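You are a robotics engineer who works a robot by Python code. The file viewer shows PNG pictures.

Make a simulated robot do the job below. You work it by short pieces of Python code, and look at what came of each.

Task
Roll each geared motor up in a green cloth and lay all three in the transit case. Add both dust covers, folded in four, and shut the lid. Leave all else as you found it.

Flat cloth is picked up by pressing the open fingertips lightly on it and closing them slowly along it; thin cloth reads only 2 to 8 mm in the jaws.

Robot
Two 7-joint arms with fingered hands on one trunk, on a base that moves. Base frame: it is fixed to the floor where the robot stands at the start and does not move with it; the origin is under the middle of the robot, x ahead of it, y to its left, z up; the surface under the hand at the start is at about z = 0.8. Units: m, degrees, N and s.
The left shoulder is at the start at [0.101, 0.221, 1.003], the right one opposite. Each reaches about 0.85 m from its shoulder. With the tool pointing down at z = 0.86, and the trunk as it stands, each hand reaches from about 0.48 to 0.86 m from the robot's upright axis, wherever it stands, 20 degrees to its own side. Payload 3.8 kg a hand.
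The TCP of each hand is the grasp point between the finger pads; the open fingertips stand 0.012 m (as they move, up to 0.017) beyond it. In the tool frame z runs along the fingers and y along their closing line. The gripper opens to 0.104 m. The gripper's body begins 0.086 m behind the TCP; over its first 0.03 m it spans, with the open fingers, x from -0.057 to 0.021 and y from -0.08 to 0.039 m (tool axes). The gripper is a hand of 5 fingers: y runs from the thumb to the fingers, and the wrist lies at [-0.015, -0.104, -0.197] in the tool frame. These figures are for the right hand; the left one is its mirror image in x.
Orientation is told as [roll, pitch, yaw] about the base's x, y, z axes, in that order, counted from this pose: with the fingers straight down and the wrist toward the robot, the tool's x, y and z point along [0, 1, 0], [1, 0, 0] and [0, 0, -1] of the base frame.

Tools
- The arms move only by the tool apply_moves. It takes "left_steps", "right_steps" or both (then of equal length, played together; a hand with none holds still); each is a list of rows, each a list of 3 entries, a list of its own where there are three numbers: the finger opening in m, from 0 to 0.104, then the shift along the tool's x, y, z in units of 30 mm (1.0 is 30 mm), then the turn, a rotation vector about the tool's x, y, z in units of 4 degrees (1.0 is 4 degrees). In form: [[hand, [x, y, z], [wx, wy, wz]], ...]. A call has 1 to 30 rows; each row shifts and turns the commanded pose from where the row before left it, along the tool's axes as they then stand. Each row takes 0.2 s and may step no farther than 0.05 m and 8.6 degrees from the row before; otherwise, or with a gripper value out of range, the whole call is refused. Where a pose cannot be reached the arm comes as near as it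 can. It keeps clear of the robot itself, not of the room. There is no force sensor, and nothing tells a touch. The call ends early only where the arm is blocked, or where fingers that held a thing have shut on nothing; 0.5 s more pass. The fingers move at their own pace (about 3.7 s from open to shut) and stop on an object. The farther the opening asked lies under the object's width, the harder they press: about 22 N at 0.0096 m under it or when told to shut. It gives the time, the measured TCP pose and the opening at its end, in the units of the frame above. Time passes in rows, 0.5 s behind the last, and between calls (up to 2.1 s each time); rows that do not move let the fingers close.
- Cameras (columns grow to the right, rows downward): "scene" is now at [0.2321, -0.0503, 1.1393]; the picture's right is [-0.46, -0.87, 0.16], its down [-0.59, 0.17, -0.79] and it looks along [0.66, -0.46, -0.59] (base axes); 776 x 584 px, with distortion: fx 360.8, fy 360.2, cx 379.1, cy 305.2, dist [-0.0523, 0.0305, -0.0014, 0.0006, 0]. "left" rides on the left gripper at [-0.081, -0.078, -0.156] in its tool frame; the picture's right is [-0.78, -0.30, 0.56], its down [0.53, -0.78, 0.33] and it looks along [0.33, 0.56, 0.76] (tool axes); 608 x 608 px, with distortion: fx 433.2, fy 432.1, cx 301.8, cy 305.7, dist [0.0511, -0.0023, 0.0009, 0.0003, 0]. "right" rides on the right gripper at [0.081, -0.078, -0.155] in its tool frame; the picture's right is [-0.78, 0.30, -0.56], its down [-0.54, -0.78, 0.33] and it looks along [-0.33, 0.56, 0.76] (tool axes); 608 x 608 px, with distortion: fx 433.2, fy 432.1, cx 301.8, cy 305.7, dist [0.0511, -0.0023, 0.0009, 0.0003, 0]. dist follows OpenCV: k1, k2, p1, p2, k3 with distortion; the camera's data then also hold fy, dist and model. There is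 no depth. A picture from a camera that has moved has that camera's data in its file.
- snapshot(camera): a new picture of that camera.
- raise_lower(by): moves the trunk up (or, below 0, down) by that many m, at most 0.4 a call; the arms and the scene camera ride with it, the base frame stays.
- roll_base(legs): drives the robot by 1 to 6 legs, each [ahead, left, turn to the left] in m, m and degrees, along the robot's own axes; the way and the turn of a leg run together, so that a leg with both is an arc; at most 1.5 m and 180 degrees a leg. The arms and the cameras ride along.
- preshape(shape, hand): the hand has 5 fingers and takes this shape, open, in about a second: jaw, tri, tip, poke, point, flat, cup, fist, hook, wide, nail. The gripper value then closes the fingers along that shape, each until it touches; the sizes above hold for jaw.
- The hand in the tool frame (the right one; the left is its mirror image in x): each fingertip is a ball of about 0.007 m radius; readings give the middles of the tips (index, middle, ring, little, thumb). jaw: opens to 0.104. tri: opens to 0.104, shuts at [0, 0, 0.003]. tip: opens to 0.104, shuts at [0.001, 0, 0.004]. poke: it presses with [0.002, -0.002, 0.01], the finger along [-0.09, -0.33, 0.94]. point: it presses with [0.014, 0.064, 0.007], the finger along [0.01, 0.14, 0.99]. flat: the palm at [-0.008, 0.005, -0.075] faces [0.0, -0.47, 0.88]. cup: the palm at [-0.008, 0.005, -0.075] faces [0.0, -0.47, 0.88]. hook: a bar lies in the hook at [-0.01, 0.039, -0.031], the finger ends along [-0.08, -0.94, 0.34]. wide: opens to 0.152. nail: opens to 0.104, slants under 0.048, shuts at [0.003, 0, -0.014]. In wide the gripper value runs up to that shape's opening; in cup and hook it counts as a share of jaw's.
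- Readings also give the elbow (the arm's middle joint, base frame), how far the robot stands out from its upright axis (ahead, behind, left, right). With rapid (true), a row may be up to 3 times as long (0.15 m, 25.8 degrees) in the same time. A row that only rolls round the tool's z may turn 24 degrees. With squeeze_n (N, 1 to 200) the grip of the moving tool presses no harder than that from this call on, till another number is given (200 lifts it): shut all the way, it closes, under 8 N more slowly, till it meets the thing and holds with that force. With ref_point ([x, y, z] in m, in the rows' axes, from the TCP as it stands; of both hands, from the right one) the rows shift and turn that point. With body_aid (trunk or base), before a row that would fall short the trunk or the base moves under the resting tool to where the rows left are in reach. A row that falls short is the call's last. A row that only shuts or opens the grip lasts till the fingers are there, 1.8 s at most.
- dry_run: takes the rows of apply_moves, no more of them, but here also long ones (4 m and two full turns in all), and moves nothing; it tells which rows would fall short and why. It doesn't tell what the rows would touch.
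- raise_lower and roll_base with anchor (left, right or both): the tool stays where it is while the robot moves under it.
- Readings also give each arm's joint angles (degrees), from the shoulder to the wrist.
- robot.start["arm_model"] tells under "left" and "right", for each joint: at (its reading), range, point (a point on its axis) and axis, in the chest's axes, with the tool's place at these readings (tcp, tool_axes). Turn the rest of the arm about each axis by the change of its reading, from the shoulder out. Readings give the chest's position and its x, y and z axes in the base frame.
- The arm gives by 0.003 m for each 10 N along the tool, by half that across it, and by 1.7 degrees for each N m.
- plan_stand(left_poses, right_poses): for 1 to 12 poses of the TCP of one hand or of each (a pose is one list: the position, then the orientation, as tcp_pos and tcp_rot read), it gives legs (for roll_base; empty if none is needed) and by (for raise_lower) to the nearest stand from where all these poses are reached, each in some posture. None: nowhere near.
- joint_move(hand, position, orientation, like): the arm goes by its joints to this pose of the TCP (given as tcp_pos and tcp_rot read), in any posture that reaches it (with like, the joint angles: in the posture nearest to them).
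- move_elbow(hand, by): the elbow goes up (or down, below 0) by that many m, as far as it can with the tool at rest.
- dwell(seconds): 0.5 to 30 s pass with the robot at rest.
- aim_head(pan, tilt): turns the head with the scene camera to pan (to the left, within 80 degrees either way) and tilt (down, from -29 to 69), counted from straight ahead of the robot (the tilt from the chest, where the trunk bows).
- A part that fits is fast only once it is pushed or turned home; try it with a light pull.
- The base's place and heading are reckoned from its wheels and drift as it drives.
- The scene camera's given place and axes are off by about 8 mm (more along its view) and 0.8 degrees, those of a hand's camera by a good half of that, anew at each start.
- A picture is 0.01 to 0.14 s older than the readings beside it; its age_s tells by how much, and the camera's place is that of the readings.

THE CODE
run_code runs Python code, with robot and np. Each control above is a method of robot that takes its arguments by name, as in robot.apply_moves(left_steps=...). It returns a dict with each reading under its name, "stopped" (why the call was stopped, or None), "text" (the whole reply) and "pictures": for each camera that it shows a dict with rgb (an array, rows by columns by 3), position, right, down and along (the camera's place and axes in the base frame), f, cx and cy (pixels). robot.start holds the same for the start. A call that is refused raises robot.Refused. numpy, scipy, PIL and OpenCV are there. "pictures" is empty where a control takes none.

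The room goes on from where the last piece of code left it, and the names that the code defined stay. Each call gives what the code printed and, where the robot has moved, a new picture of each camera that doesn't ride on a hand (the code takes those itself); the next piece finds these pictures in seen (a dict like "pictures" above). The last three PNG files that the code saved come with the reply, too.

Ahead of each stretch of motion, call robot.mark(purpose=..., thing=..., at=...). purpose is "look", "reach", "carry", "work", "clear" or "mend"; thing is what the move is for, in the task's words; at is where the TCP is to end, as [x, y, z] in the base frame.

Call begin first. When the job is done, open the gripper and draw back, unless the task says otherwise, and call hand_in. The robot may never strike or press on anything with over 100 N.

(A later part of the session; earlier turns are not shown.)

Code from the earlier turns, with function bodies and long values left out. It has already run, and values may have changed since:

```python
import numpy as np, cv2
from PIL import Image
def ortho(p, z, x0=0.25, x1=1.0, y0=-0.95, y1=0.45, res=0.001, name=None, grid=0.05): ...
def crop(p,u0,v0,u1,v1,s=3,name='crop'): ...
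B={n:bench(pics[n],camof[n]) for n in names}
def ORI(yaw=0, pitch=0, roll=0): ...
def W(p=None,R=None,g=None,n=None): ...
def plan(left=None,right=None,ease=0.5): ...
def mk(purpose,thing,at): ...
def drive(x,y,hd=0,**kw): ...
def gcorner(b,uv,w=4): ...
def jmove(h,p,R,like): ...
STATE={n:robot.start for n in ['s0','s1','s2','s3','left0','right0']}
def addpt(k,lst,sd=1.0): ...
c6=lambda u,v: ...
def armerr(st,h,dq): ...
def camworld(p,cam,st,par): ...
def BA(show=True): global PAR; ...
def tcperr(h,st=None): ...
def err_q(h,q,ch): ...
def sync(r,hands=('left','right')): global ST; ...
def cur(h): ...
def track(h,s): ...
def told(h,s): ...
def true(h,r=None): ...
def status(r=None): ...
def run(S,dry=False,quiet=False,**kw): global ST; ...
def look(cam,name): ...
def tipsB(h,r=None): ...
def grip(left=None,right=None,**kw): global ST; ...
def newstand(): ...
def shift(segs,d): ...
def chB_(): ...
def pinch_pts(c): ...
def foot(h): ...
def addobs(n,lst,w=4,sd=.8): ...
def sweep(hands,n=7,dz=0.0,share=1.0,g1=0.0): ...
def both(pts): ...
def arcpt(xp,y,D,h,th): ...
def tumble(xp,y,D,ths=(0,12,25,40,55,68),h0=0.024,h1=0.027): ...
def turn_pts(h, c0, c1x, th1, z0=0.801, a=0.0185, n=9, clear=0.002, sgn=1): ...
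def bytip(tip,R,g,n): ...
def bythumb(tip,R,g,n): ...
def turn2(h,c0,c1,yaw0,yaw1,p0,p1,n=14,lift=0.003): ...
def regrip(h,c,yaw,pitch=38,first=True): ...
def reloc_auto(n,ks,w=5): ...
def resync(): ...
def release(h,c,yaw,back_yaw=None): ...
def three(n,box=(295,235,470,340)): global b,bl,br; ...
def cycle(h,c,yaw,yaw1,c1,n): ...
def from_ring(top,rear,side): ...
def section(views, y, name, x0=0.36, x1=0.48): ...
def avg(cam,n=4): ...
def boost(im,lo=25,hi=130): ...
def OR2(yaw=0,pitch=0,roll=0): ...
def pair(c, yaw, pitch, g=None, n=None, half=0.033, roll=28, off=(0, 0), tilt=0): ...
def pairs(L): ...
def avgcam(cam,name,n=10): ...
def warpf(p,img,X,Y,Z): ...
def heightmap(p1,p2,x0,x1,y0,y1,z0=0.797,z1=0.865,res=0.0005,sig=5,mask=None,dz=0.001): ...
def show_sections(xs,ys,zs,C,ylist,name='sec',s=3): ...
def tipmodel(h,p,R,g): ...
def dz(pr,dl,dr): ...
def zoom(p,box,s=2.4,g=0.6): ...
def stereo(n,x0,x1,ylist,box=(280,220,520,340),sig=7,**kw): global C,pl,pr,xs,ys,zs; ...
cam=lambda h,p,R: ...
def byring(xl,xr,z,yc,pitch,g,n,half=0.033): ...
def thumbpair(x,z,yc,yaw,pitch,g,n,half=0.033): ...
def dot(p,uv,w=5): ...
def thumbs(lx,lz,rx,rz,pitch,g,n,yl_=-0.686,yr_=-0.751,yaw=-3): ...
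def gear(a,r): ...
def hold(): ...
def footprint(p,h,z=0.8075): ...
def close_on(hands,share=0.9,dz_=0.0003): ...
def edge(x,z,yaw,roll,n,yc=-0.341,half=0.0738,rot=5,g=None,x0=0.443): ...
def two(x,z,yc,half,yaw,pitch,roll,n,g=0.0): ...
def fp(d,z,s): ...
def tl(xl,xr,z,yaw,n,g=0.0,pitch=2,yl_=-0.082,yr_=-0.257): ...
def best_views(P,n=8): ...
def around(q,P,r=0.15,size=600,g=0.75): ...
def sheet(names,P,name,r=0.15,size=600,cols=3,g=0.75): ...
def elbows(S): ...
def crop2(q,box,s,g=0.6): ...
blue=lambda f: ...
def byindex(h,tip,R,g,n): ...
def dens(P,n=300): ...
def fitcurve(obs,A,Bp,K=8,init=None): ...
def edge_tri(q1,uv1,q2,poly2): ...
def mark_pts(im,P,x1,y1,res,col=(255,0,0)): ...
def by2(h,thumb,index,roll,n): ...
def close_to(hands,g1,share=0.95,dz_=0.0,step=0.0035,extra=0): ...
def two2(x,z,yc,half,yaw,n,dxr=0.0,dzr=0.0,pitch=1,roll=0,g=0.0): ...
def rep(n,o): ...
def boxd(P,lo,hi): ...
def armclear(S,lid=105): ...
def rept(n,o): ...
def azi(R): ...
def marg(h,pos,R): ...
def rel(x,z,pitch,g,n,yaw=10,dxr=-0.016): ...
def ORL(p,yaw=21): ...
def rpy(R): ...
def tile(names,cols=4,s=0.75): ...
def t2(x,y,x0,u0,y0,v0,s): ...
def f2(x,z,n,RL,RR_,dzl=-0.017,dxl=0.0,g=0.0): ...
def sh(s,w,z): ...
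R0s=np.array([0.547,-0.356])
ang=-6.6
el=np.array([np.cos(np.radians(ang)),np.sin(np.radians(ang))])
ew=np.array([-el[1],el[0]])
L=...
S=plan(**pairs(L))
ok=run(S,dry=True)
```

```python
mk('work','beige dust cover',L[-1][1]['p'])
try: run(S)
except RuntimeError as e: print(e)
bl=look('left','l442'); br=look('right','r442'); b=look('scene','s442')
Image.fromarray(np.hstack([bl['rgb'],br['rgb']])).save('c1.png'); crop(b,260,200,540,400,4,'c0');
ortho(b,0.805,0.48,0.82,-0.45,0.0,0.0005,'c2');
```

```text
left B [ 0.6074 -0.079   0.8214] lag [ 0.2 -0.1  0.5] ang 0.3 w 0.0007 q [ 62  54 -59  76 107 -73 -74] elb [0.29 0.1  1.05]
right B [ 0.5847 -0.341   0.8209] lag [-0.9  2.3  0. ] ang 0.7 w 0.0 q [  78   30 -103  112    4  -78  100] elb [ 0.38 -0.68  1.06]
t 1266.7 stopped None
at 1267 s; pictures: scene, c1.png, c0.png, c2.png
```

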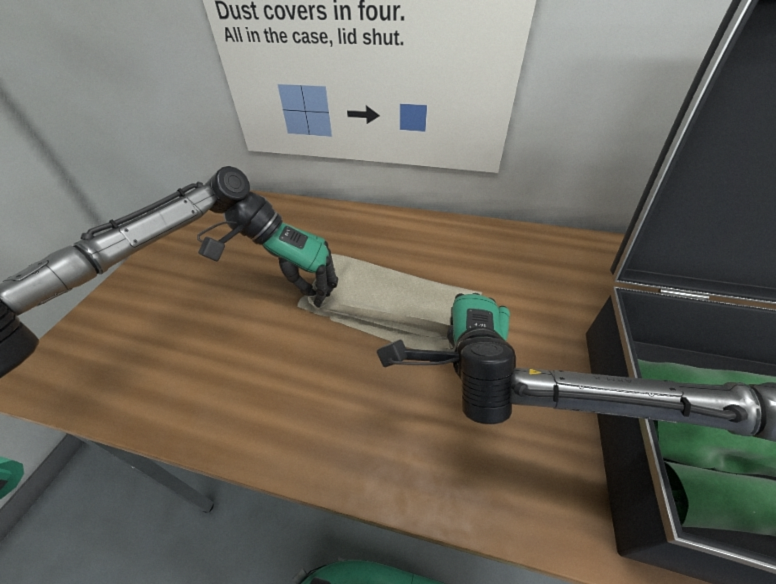

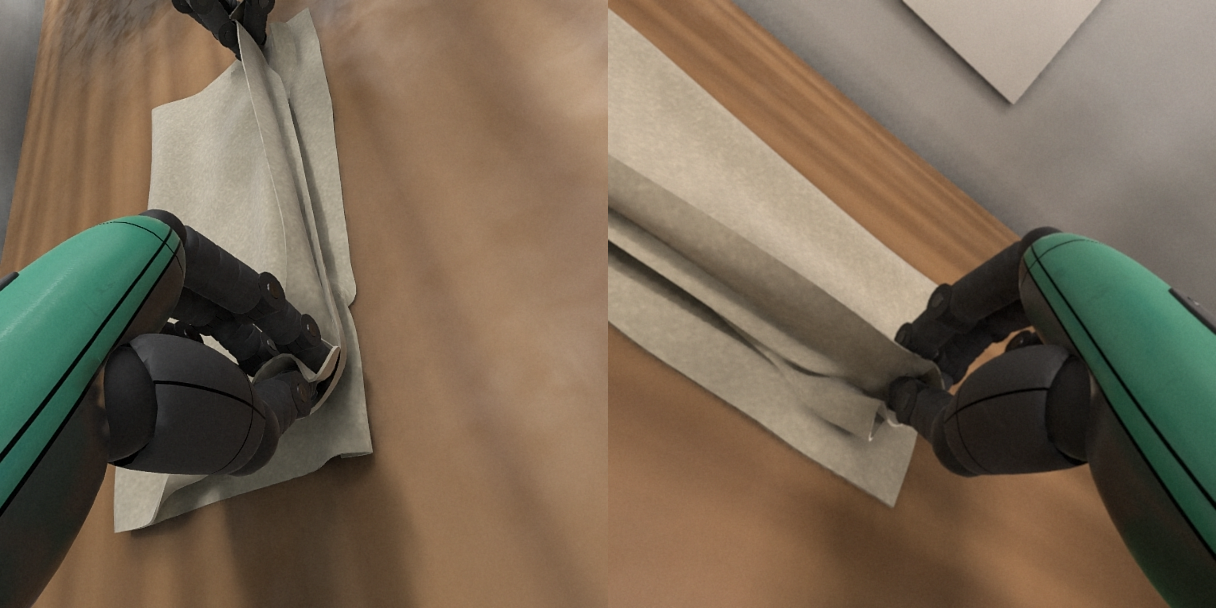

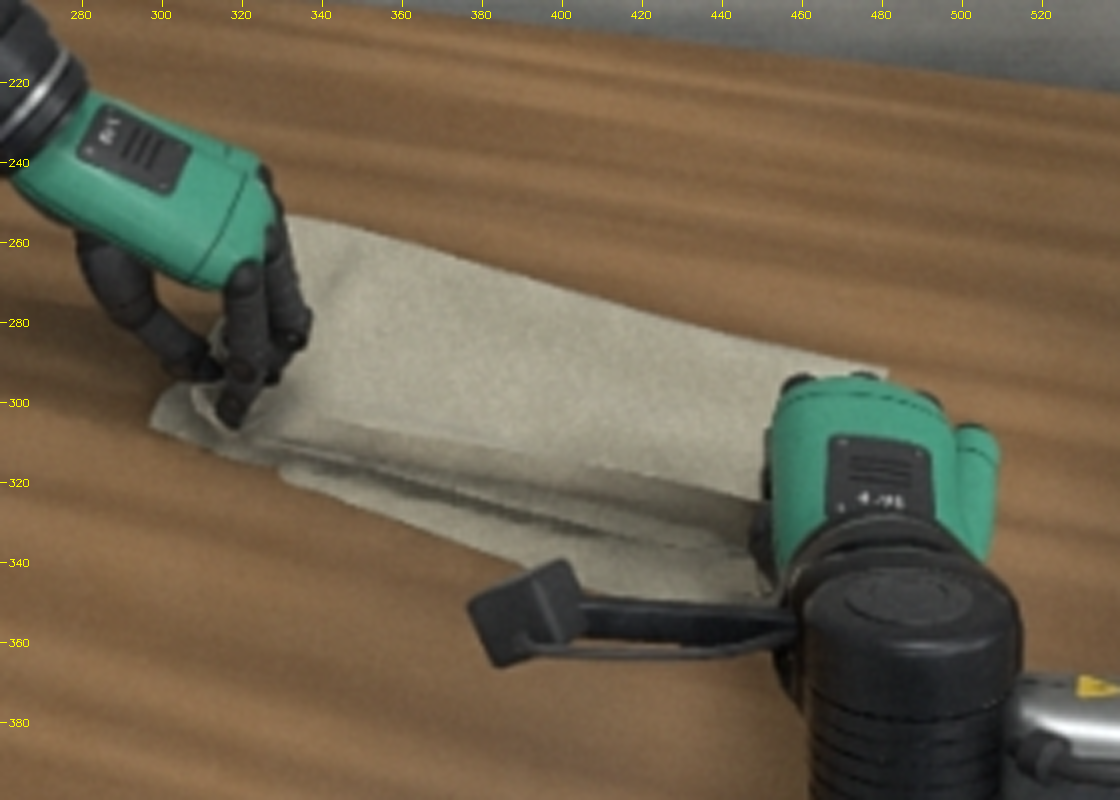

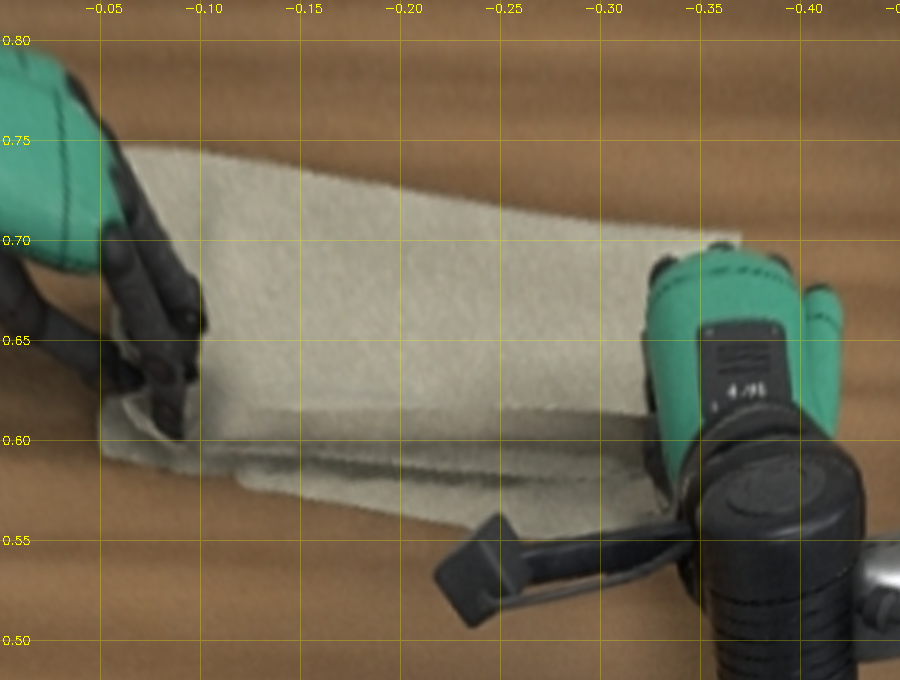

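```python
Image.fromarray(np.hstack([crop(B['l442'],220,0,400,240,4,None),crop(B['l442'],220,240,400,480,4,None)])).save('c0.png')
crop(B['r442'],100,280,360,520,5,'c1')
Image.fromarray(np.hstack([ortho(B['l442'],0.806,0.50,0.80,-0.42,-0.02,0.0005),ortho(B['r442'],0.806,0.50,0.80,-0.42,-0.02,0.0005)])).save('c2.png')
```

```text
at 1267 s; pictures: c0.png, c1.png, c2.png
```

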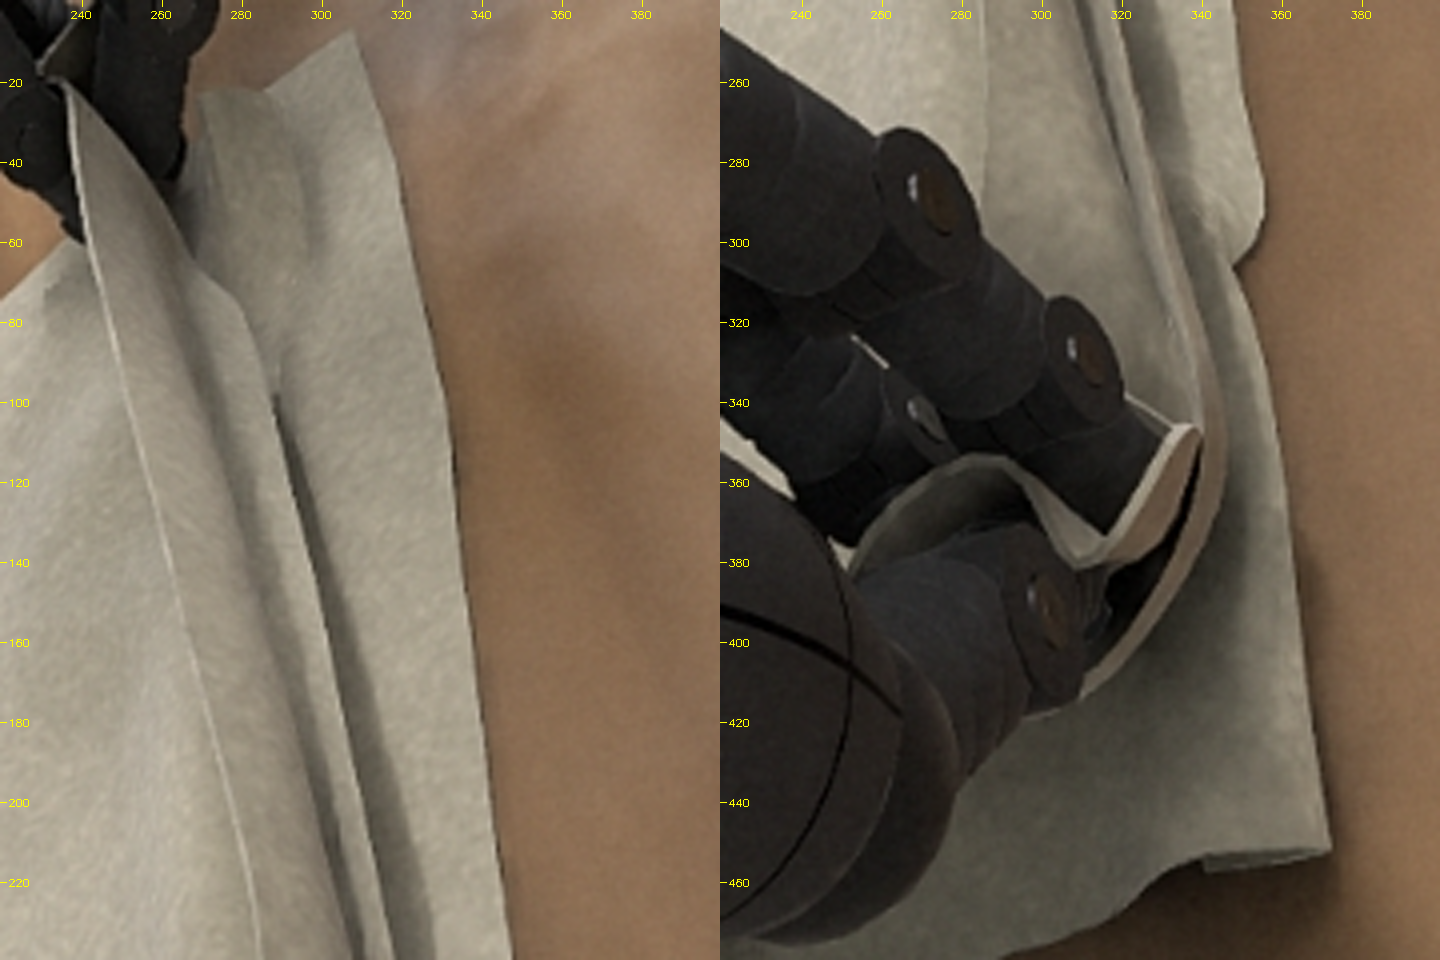

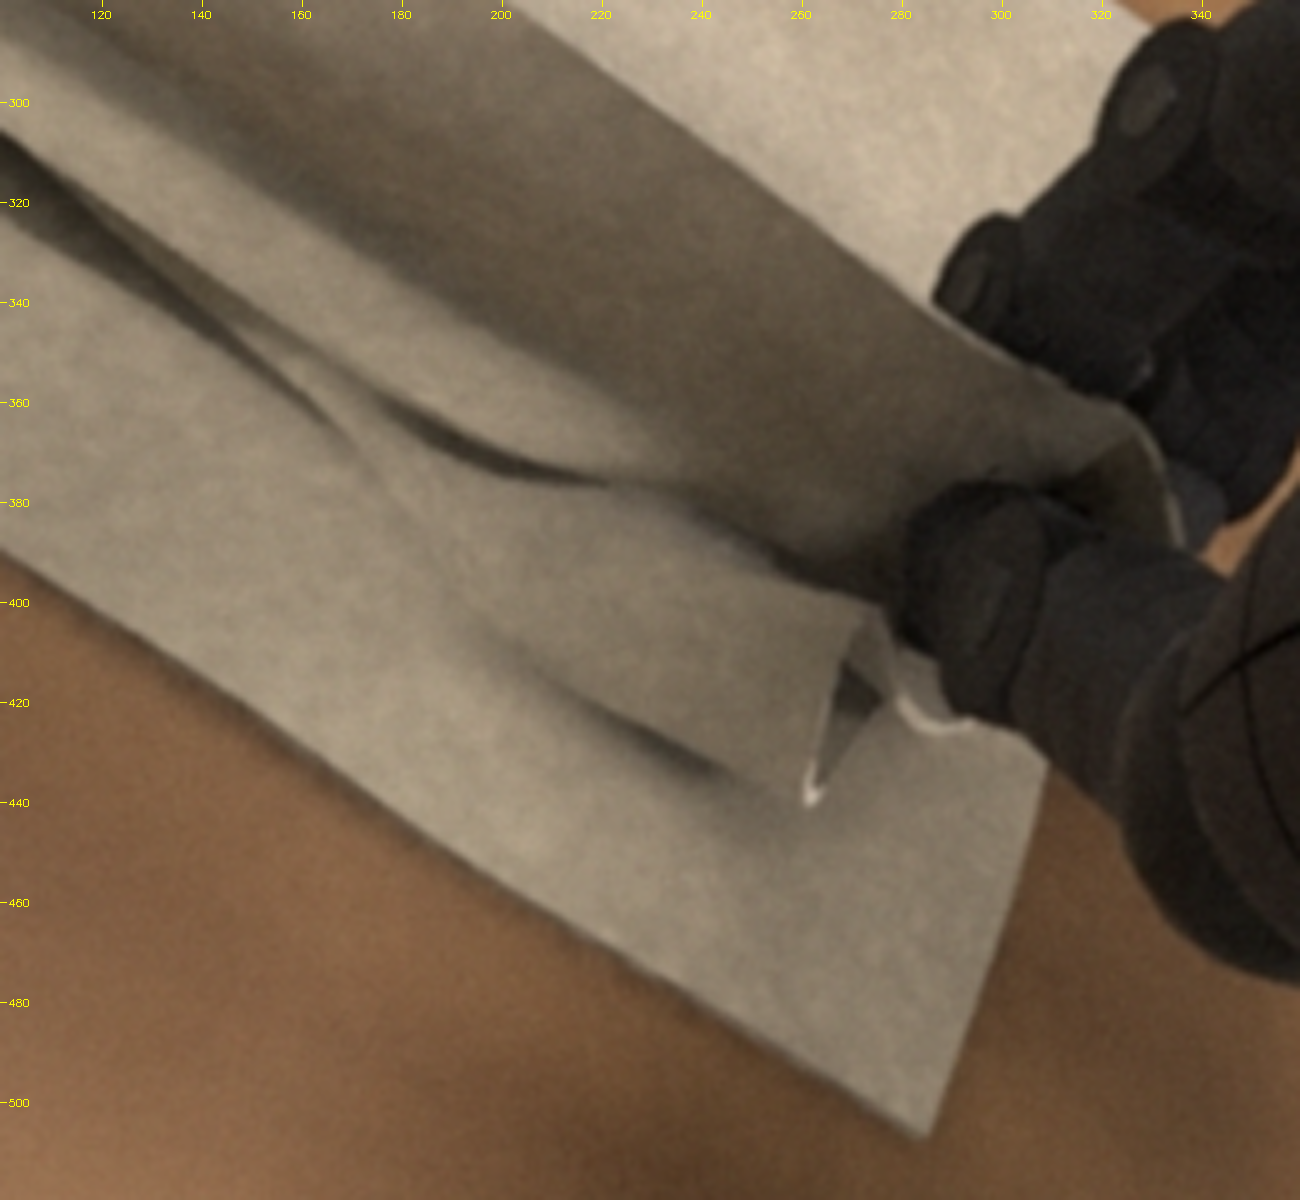

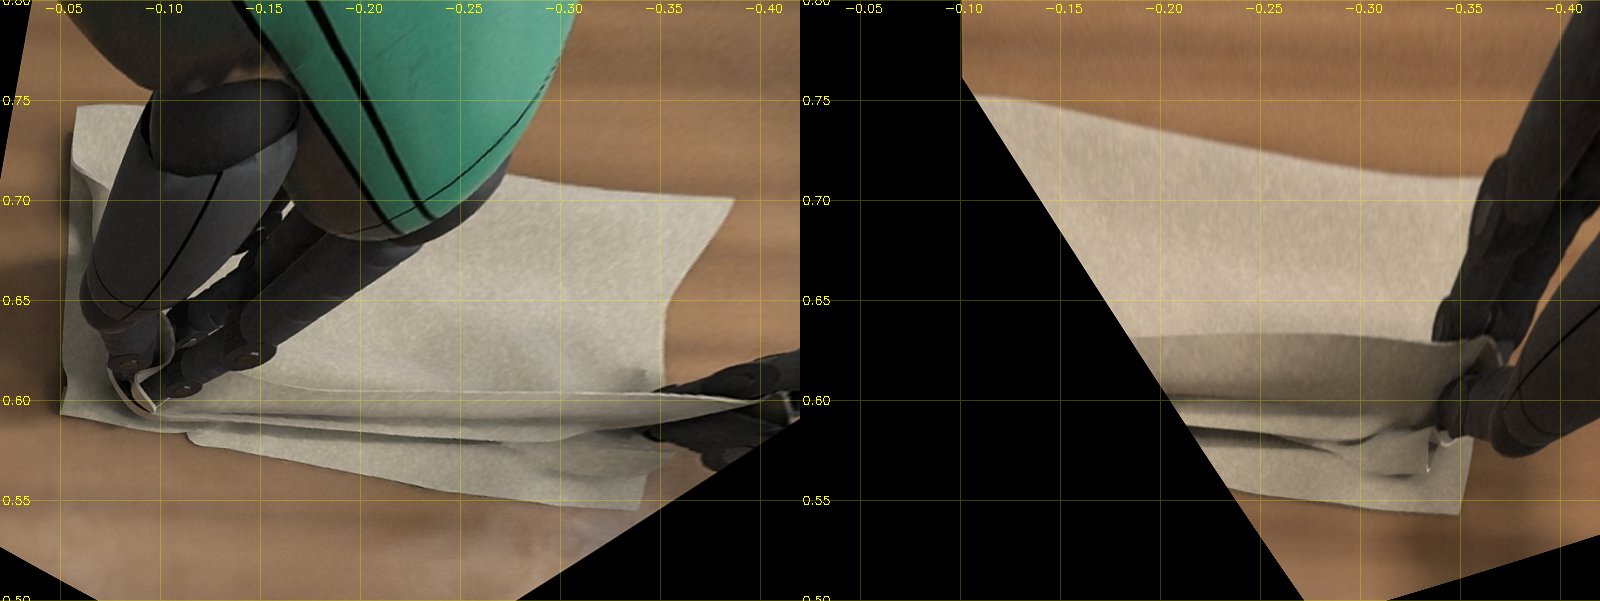

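```python
def edgepts(q,box,thr=None):
    pass
Image.fromarray(np.hstack([crop(B['r441'],60,380,360,608,3.5,None),crop(B['s441'],420,170,540,370,3.99,None)[:798]])).save('c0.png')
polyS=[(465,360),(472,342),(478,318),(483,296),(488,278),(495,258),(503,236),(509,218),(513,204)]
pts=[]
for uv in [(92,606),(112,566),(135,524),(155,484),(170,464),(195,451),(235,445),(270,436),(296,428)]:
    X,e=edge_tri(B['r441'],np.array(uv,float),B['s441'],polyS); pts.append(X); print(uv,X,e)
pts=np.array([[0.547,-0.356,0.802]]+pts); print(np.linalg.norm(np.diff(pts,axis=0),axis=1).sum(),true('right',STATE['r441'])[0])
```

```text
(92, 606) [ 0.653  -0.37    0.8065] 0.0
(112, 566) [ 0.6729 -0.3718  0.8064] 0.3
(135, 524) [ 0.6963 -0.374   0.8118] 0.3
(155, 484) [ 0.7213 -0.3768  0.8105] 0.1
(170, 464) [ 0.734  -0.3788  0.8212] 0.3
(195, 451) [ 0.7397 -0.3818  0.8528] 0.1
(235, 445) [ 0.7374 -0.3851  0.9051] 0.3
(270, 436) [ 0.7374 -0.3867  0.9411] 0.5
(296, 428) [ 0.7379 -0.3873  0.963 ] 0.1
0.33568245998829865 [ 0.7471234  -0.37850656  0.9770409 ]
at 1267 s; pictures: c0.png
```

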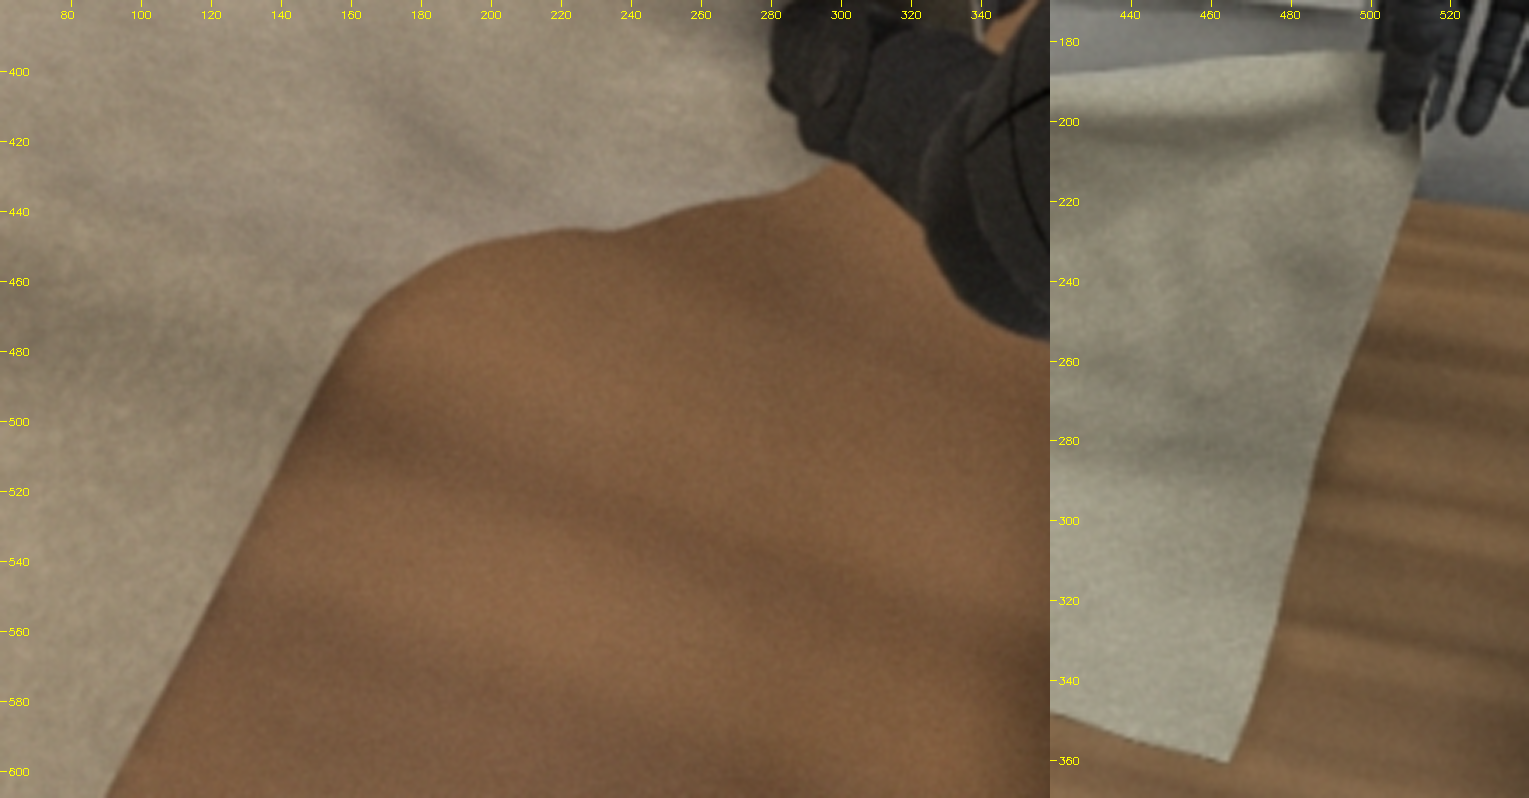

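```python
R0s=np.array([0.543,-0.351]); ang=-5.5; el=np.array([np.cos(np.radians(ang)),np.sin(np.radians(ang))]); ew=np.array([-el[1],el[0]])
for h in ('left','right'): d=cur(h)[0][:2]-R0s; print(h,(d@el).round(3),(d@ew).round(3))
La=[(W(sh(0.075,0.277,0.862),ORI(-77,2,-3),0.0,4),W(sh(0.075,0.013,0.89),ORI(1,17,0),0.0,4)),
   (W(sh(0.135,0.277,0.915),ORI(-62,6,-8),0.0,5),W(sh(0.145,0.014,0.965),ORI(-2,8,0),0.0,5)),
   (W(sh(0.178,0.277,0.940),ORI(-48,10,-13),0.0,4),W(sh(0.187,0.014,0.975),ORI(-3,4,0),0.0,4)),
   (W(sh(0.185,0.277,0.938),ORI(-46,10,-13),0.0,3),W(sh(0.198,0.014,0.962),ORI(-3,4,0),0.0,3))]
S=plan(**pairs(La)); ok=run(S,dry=True); elbows(S)
print(np.round([np.linalg.norm(a[0]-c[0]) for a,c in zip(S['left'],S['right'])],3))
```

```text
left 0.038 0.277
right 0.042 0.012
16 rows: every row is in reach
left elbow zmin 1.05 end [0.37 0.03 1.09] margin 39.0 j 5 qend [ 80.  36. -56.  44. 104. -69. -44.]
right elbow zmin 1.06 end [ 0.41 -0.62  1.13] margin 32.0 j 3 qend [ 93.  17. -84.  73.  49. -73.  63.]
[0.265 0.265 0.265 0.265 0.266 0.267 0.268 0.268 0.268 0.267 0.266 0.266
 0.265 0.265 0.265 0.264]
at 1267 s; pictures: scene
```

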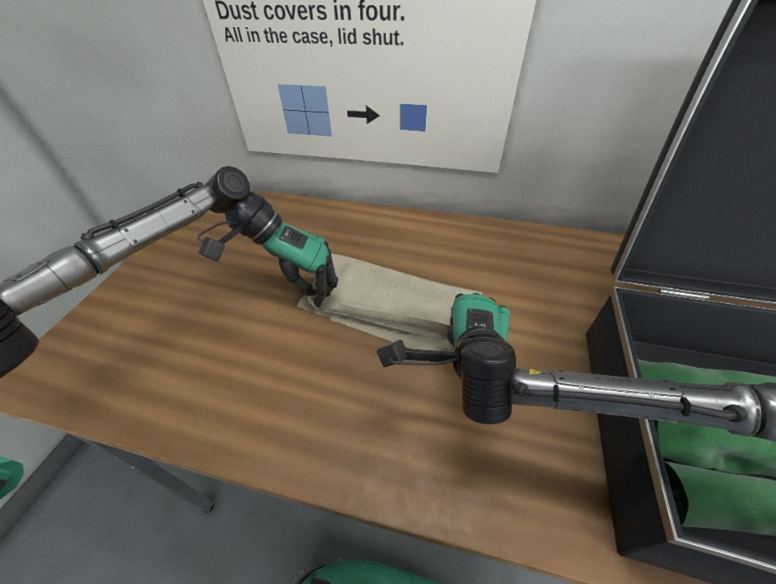

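```python
La=[(W(sh(0.075,0.274,0.862),ORI(-77,2,-3),0.0,4),W(sh(0.075,0.015,0.89),ORI(1,17,0),0.0,4)),
   (W(sh(0.135,0.272,0.915),ORI(-62,6,-8),0.0,5),W(sh(0.145,0.016,0.965),ORI(-2,8,0),0.0,5)),
   (W(sh(0.178,0.274,0.940),ORI(-48,10,-13),0.0,4),W(sh(0.187,0.015,0.975),ORI(-3,4,0),0.0,4)),
   (W(sh(0.185,0.275,0.938),ORI(-46,10,-13),0.0,3),W(sh(0.198,0.014,0.962),ORI(-3,4,0),0.0,3))]
S=plan(**pairs(La))
mk('mend','beige dust cover',La[-1][1]['p'])
try: run(S)
except RuntimeError as e: print(e)
bl=look('left','l443'); br=look('right','r443'); b=look('scene','s443')
Image.fromarray(np.hstack([bl['rgb'],br['rgb']])).save('c1.png'); crop(b,260,140,540,390,4,'c0');
ortho(b,0.803,0.48,0.82,-0.45,0.0,0.0005,'c2');
```

```text
left B [ 0.7549 -0.0942  0.9376] lag [ 1.4  0.8 -0.3] ang 0.4 w 0.0003 q [ 80  36 -57  45 105 -68 -44] elb [0.37 0.03 1.09]
right B [ 0.7416 -0.3566  0.961 ] lag [ 0.  -0.6 -1. ] ang 0.5 w 0.0 q [ 93  17 -84  72  49 -72  62] elb [ 0.41 -0.62  1.13]
t 1270.6 stopped None
at 1271 s; pictures: scene, c1.png, c0.png, c2.png
```

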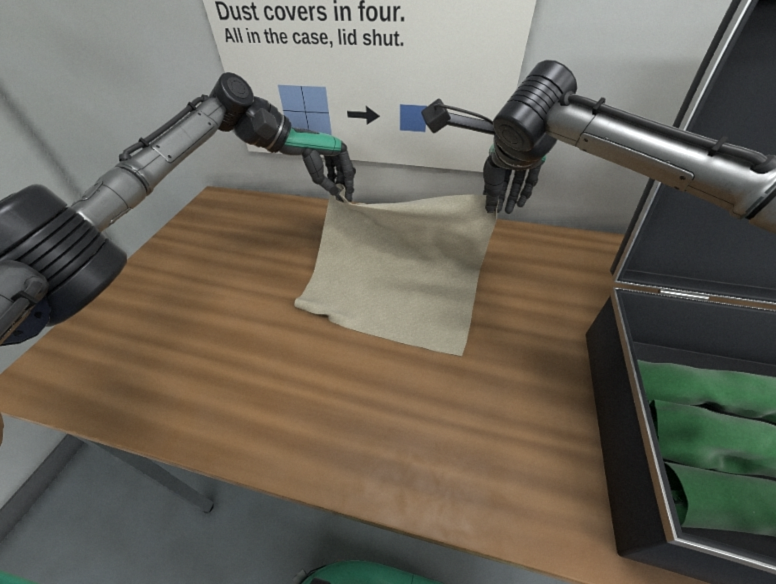

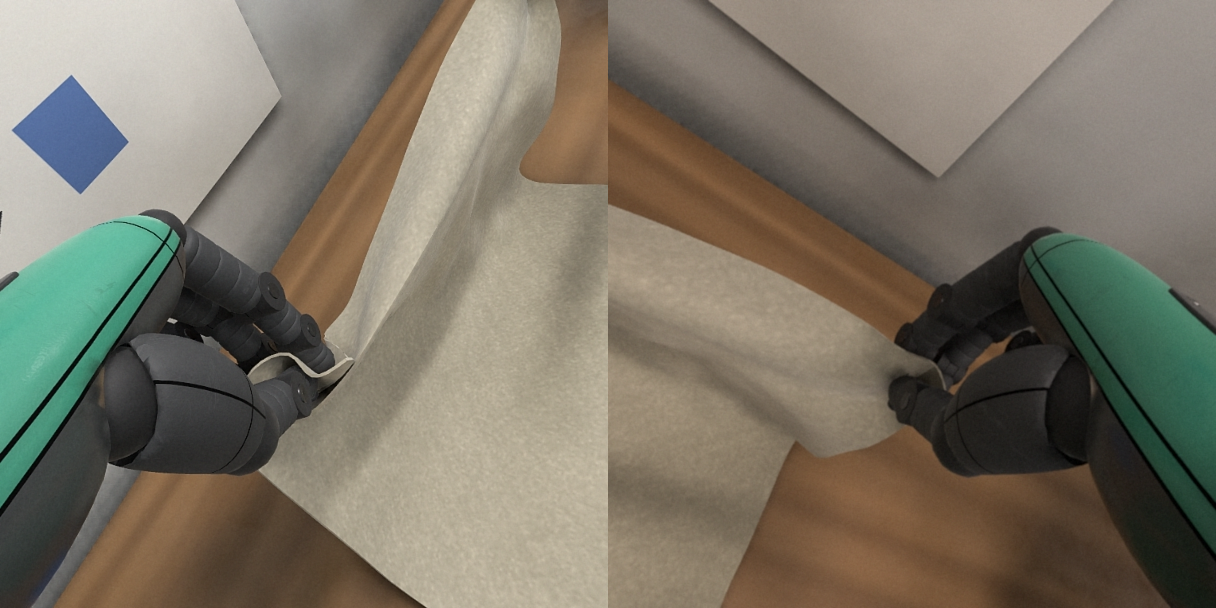

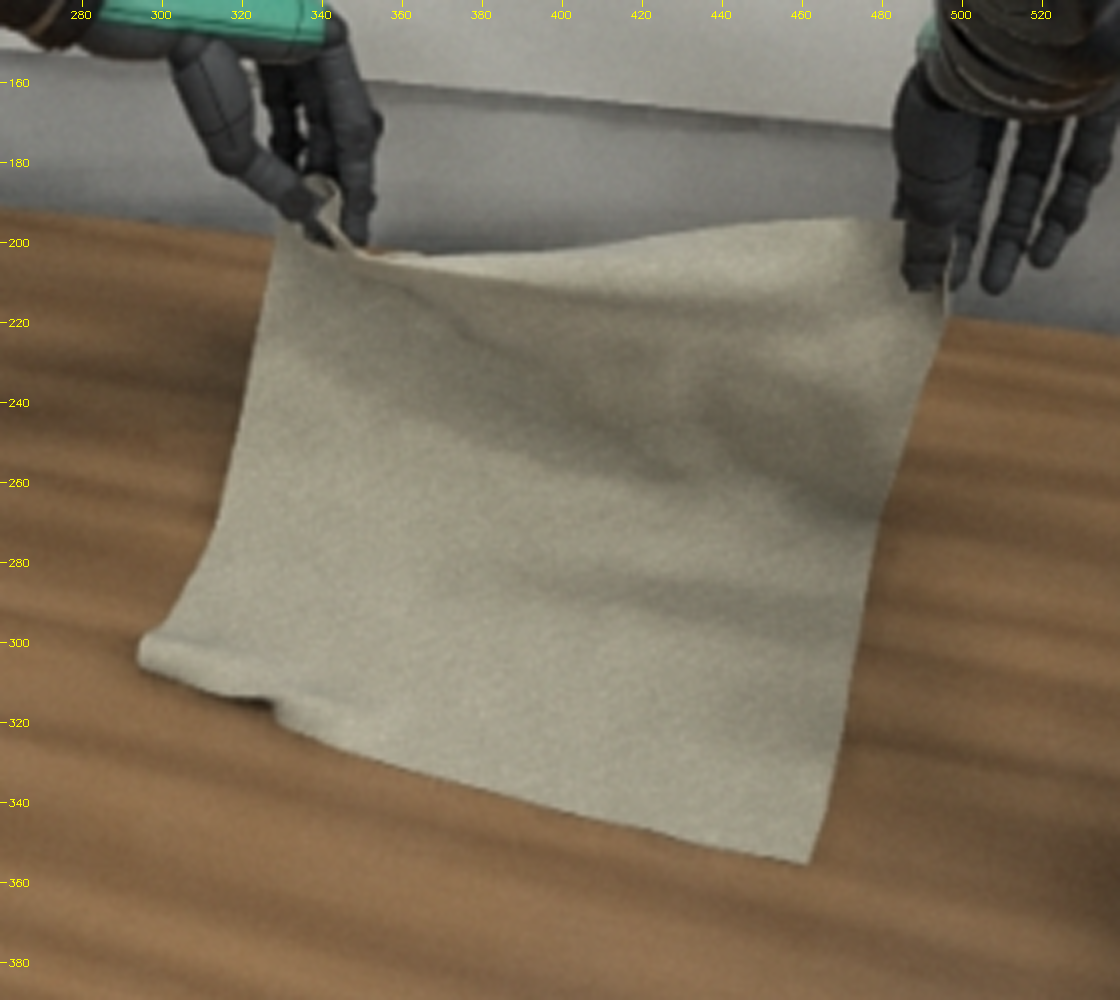

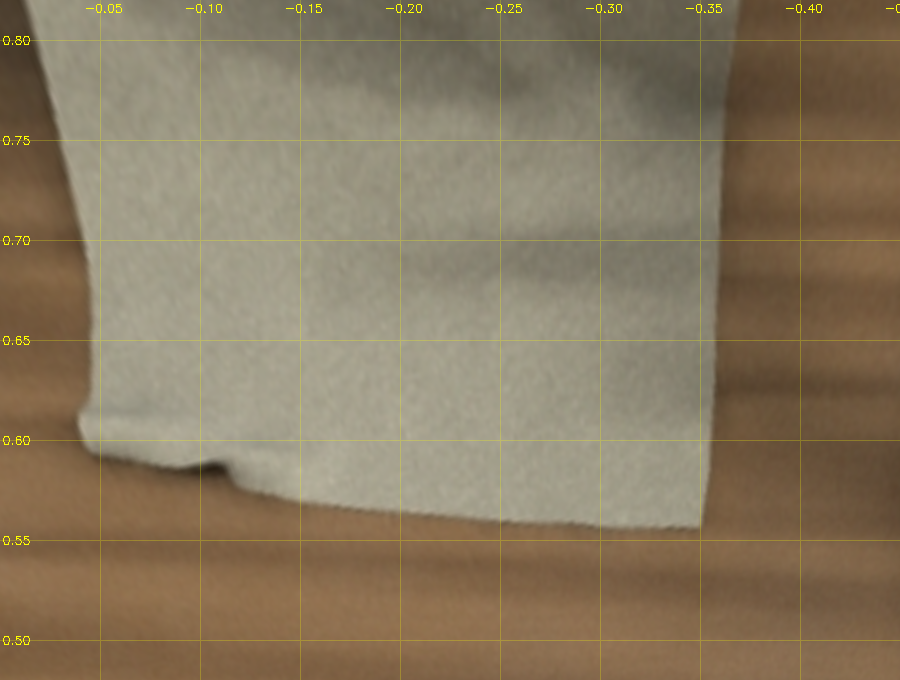

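```python
polyS=[(296,298),(303,290),(309,279),(314,267),(318,250),(323,225),(327,203),(329,196)]
for uv in [(425,607),(380,573),(330,530),(290,497),(262,471)]:
    print('L',uv,edge_tri(B['l443'],np.array(uv,float),B['s443'],polyS))
polyS=[(462,355),(467,340),(471,318),(475,296),(480,268),(486,248),(492,228),(496,218),(497,200)]
for uv in [(606,184),(570,183),(535,181),(520,172),(524,158),(545,130),(556,90),(561,40),(557,5)]:
    print('R',uv,edge_tri(B['l443'],np.array(uv,float),B['s443'],polyS))
for uv in [(112,606),(140,545),(165,485),(187,441),(205,455),(230,455),(265,443),(295,428)]:
    print('Rr',uv,edge_tri(B['r443'],np.array(uv,float),B['s443'],polyS))
```

```text
L (425, 607) (array([ 0.7113, -0.0444,  0.8191]), np.float64(0.1))
L (380, 573) (array([ 0.7301, -0.0471,  0.8415]), np.float64(0.1))
L (330, 530) (array([ 0.7486, -0.0525,  0.8728]), np.float64(0.5))
L (290, 497) (array([ 0.7619, -0.0559,  0.8966]), np.float64(0.5))
L (262, 471) (array([ 0.771 , -0.0592,  0.9126]), np.float64(0.1))
R (606, 184) (array([ 0.6963, -0.3602,  0.7992]), np.float64(0.7))
R (570, 183) (array([ 0.7194, -0.3608,  0.7994]), np.float64(0.7))
R (535, 181) (array([ 0.7442, -0.3613,  0.8009]), np.float64(0.2))
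R (520, 172) (array([ 0.755 , -0.3618,  0.81  ]), np.float64(0.7))
R (524, 158) (array([ 0.7515, -0.3615,  0.8248]), np.float64(0.1))
R (545, 130) (array([ 0.7365, -0.3608,  0.8505]), np.float64(0.4))
R (556, 90) (array([ 0.7302, -0.3618,  0.8807]), np.float64(0.4))
R (561, 40) (array([ 0.7281, -0.3628,  0.9126]), np.float64(0.7))
R (557, 5) (array([ 0.7311, -0.3647,  0.9322]), np.float64(0.7))
Rr (112, 606) (array([ 0.6549, -0.3585,  0.7984]), np.float64(0.3))
Rr (140, 545) (array([ 0.6855, -0.3597,  0.8015]), np.float64(0.3))
Rr (165, 485) (array([ 0.7209, -0.3606,  0.8019]), np.float64(0.1))
Rr (187, 441) (array([ 0.7495, -0.3613,  0.8105]), np.float64(0.1))
Rr (205, 455) (array([ 0.7319, -0.3606,  0.8581]), np.float64(0.4))
Rr (230, 455) (array([ 0.727 , -0.3618,  0.8917]), np.float64(0.4))
Rr (265, 443) (array([ 0.7282, -0.3634,  0.9248]), np.float64(0.1))
Rr (295, 428) (array([ 0.733 , -0.3667,  0.944 ]), np.float64(0.3))
at 1271 s; pictures: none, as the robot has not moved
```

```python
Lb=[(W([0.742,-0.093,0.916],ORI(-54,8,-11),0.0,3),W([0.726,-0.353,0.953],ORI(-1,6,0),0.0,3)),
    (W([0.70,-0.089,0.884],ORI(-66,5,-7),0.0,4),W([0.68,-0.349,0.910],ORI(1,12,0),0.0,4)),
    (W([0.655,-0.084,0.850],ORI(-76,2,-3),0.0,4),W([0.636,-0.346,0.866],ORI(3,18,0),0.0,4)),
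    (W([0.626,-0.081,0.829],ORI(-81,1,-1),0.0,3),W([0.606,-0.344,0.837],ORI(5,21,0),0.0,3)),
    (W([0.612,-0.080,0.821],ORI(-83,1,0),0.0,3),W([0.592,-0.3435,0.821],ORI(6,22,0),0.0,3))]
S=plan(**pairs(Lb)); ok=run(S,dry=True); armclear(S)
print(np.round([np.linalg.norm(a[0]-c[0]) for a,c in zip(S['left'],S['right'])],3))
if ok:
    mk('work','beige dust cover',Lb[-1][1]['p'])
    try: run(S)
    except RuntimeError as e: print(e)
    bl=look('left','l444'); br=look('right','r444'); b=look('scene','s444')
    Image.fromarray(np.hstack([bl['rgb'],br['rgb']])).save('c1.png'); crop(b,260,200,540,400,4,'c0');
    Image.fromarray(np.hstack([ortho(q,0.806,0.50,0.80,-0.42,-0.02,0.00065) for q in (bl,b,br)])).save('c2.png')
```

```text
17 rows: every row is in reach
left axis to case (np.float64(0.534), 1, 1) lid (np.float64(0.579), 10, 23) table (np.float64(0.216), 16, 23)
right axis to case (np.float64(0.1), 16, 18) lid (np.float64(0.194), 0, 20) table (np.float64(0.165), 16, 23)
[0.263 0.263 0.263 0.263 0.263 0.262 0.262 0.262 0.263 0.263 0.263 0.263
 0.264 0.264 0.264 0.264 0.264]
left B [ 0.6131 -0.0801  0.8205] lag [ 1.1 -0.2 -0.4] ang 0.3 w 0.0007 q [ 63  53 -60  75 106 -72 -74] elb [0.29 0.1  1.05]
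right B [ 0.5906 -0.3421  0.8202] lag [-1.3  1.3 -0.6] ang 0.3 w 0.0 q [  77   32 -102  111    3  -73   97] elb [ 0.37 -0.69  1.05]
t 1274.9 stopped None
at 1275 s; pictures: scene, c1.png, c0.png, c2.png
```

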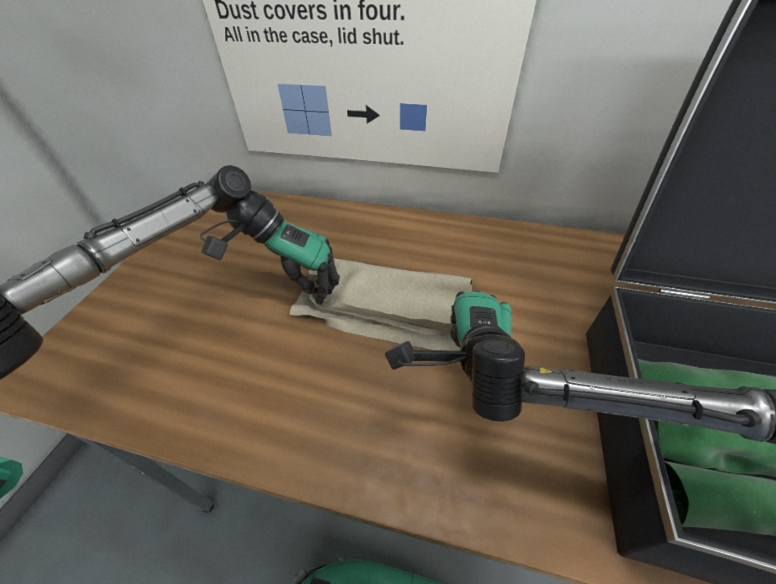

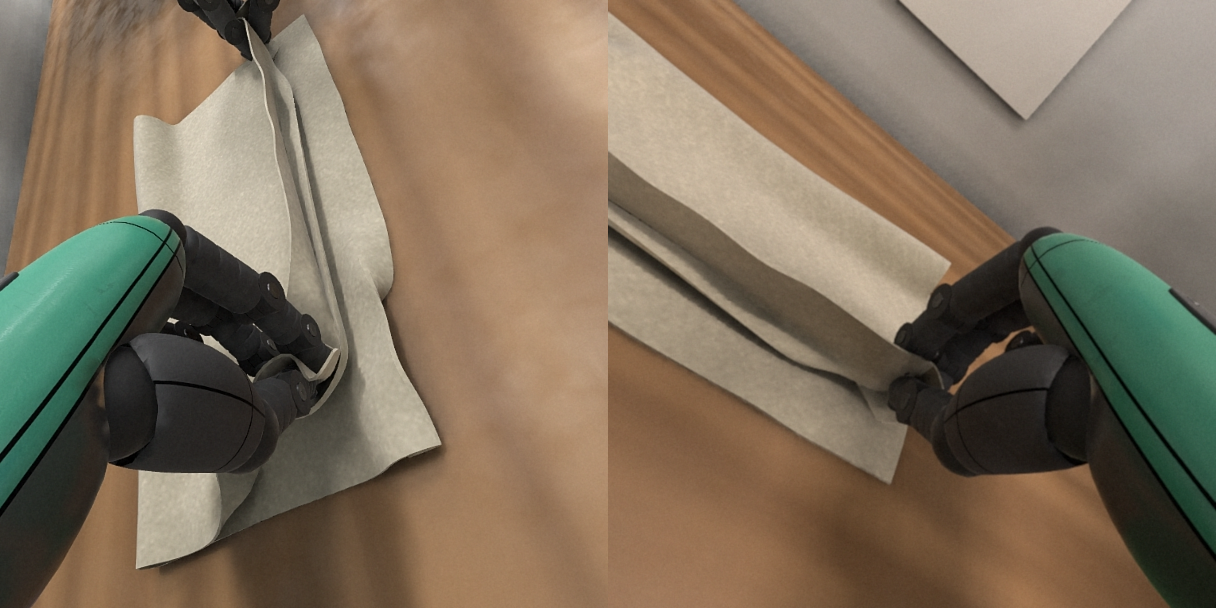

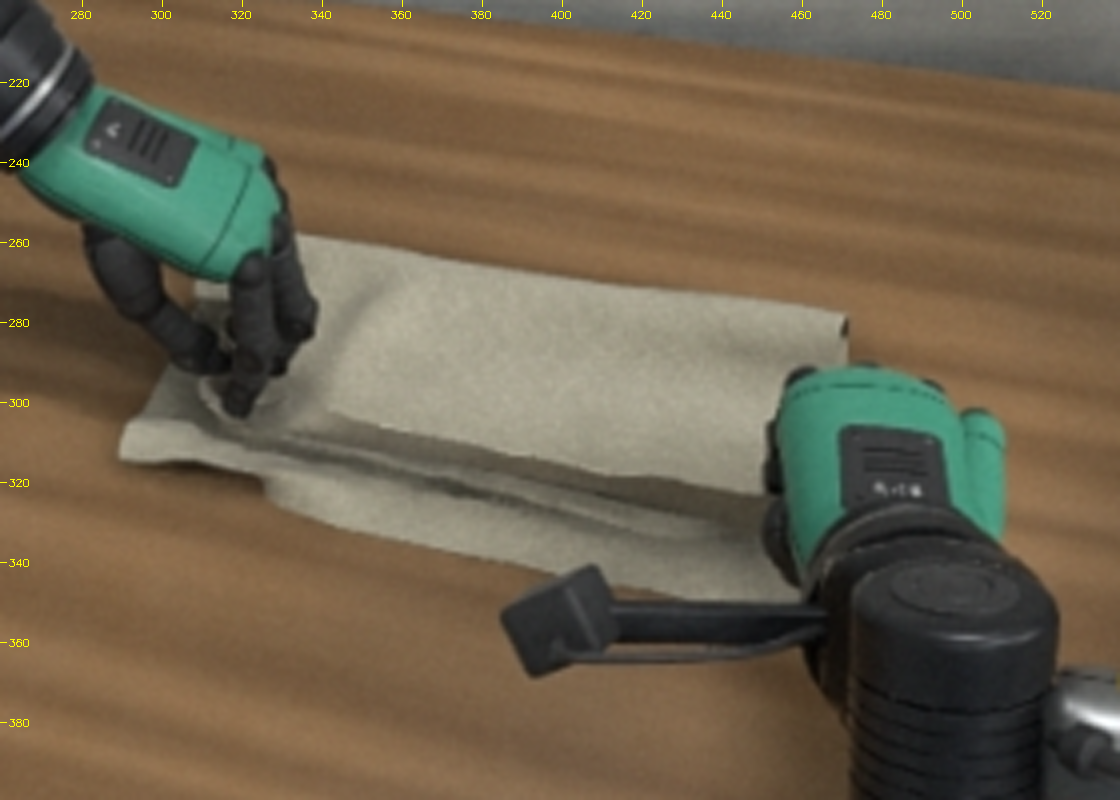

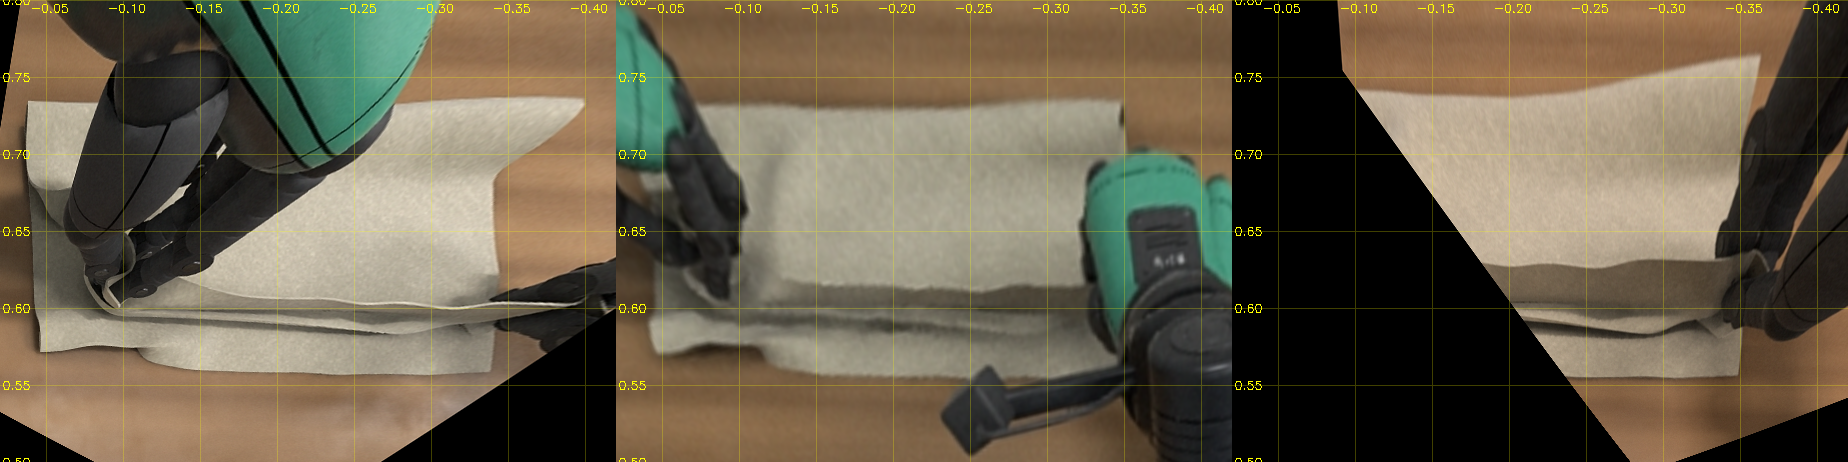

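```python
xr=0.591; yr_=-0.3435+0.007
Lr=[(byindex('left',[0.605,-0.088,0.817],ORI(-83,1,0),0.014,3),byindex('right',[xr+0.004,yr_,0.8215],ORI(6,16,0),0.012,3)),
    (byindex('left',[0.596,-0.082,0.8165],ORI(-80,0,0),0.03,3),byindex('right',[xr-0.004,yr_,0.8185],ORI(6,7,0),0.022,3)),
    (byindex('left',[0.577,-0.070,0.8195],ORI(-76,0,0),0.042,3),byindex('right',[xr-0.026,yr_,0.8165],ORI(6,4,0),0.03,3)),
    (byindex('left',[0.558,-0.058,0.823],ORI(-72,1,0),0.045,3),byindex('right',[xr-0.045,yr_,0.819],ORI(7,4,0),0.03,3)),
    (byindex('left',[0.545,-0.035,0.875],ORI(-62,3,-3),0.045,4),byindex('right',[xr-0.05,yr_,0.868],ORI(16,4,0),0.036,4))]
for a,c in Lr: print(tipmodel('left',a['p'],a['R'],a['g'])[[0,2,4]].round(3).tolist(),tipmodel('right',c['p'],c['R'],c['g'])[[0,4]].round(3).tolist())
S=plan(**pairs(Lr)); ok=run(S,dry=True); armclear(S)
if ok:
    mk('clear','beige dust cover',Lr[-1][1]['p'])
    try: run(S)
    except RuntimeError as e: print(e)
    bl=look('left','l445'); br=look('right','r445'); b=look('scene','s445')
    Image.fromarray(np.hstack([bl['rgb'],br['rgb']])).save('c1.png'); crop(b,260,200,540,400,4,'c0');
    Image.fromarray(np.hstack([ortho(q,0.806,0.50,0.80,-0.42,-0.02,0.00065) for q in (bl,b,br)])).save('c2.png')
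```

```text
[[0.605, -0.088, 0.817], [0.639, -0.084, 0.821], [0.607, -0.059, 0.817]] [[0.595, -0.336, 0.822], [0.57, -0.345, 0.815]]
[[0.596, -0.082, 0.816], [0.629, -0.076, 0.82], [0.594, -0.037, 0.818]] [[0.587, -0.336, 0.818], [0.551, -0.346, 0.815]]
[[0.577, -0.07, 0.82], [0.61, -0.062, 0.824], [0.569, -0.013, 0.82]] [[0.565, -0.336, 0.816], [0.521, -0.347, 0.814]]
[[0.558, -0.058, 0.823], [0.59, -0.047, 0.827], [0.545, 0.001, 0.823]] [[0.546, -0.336, 0.819], [0.502, -0.348, 0.817]]
[[0.545, -0.035, 0.875], [0.575, -0.019, 0.877], [0.522, 0.021, 0.873]] [[0.541, -0.336, 0.868], [0.494, -0.356, 0.865]]
16 rows: every row is in reach
left axis to case (np.float64(0.534), 0, 0) lid (np.float64(0.582), 0, 23) table (np.float64(0.216), 0, 23)
right axis to case (np.float64(0.108), 0, 18) lid (np.float64(0.272), 5, 19) table (np.float64(0.171), 0, 23)
left B [ 0.538  -0.0045  0.8774] lag [1.5 1.4 0.3] ang 0.4 w 0.0442 q [ 52  81 -53  98 117 -60 -58] elb [0.19 0.16 1.12]
right B [ 0.5175 -0.3481  0.87  ] lag [-0.9  1.  -0.2] ang 0.5 w 0.037 q [ 85  39 -95 124  34 -74  79] elb [ 0.37 -0.72  1.1 ]
t 1278.6 stopped None
at 1279 s; pictures: scene, c1.png, c0.png, c2.png
```

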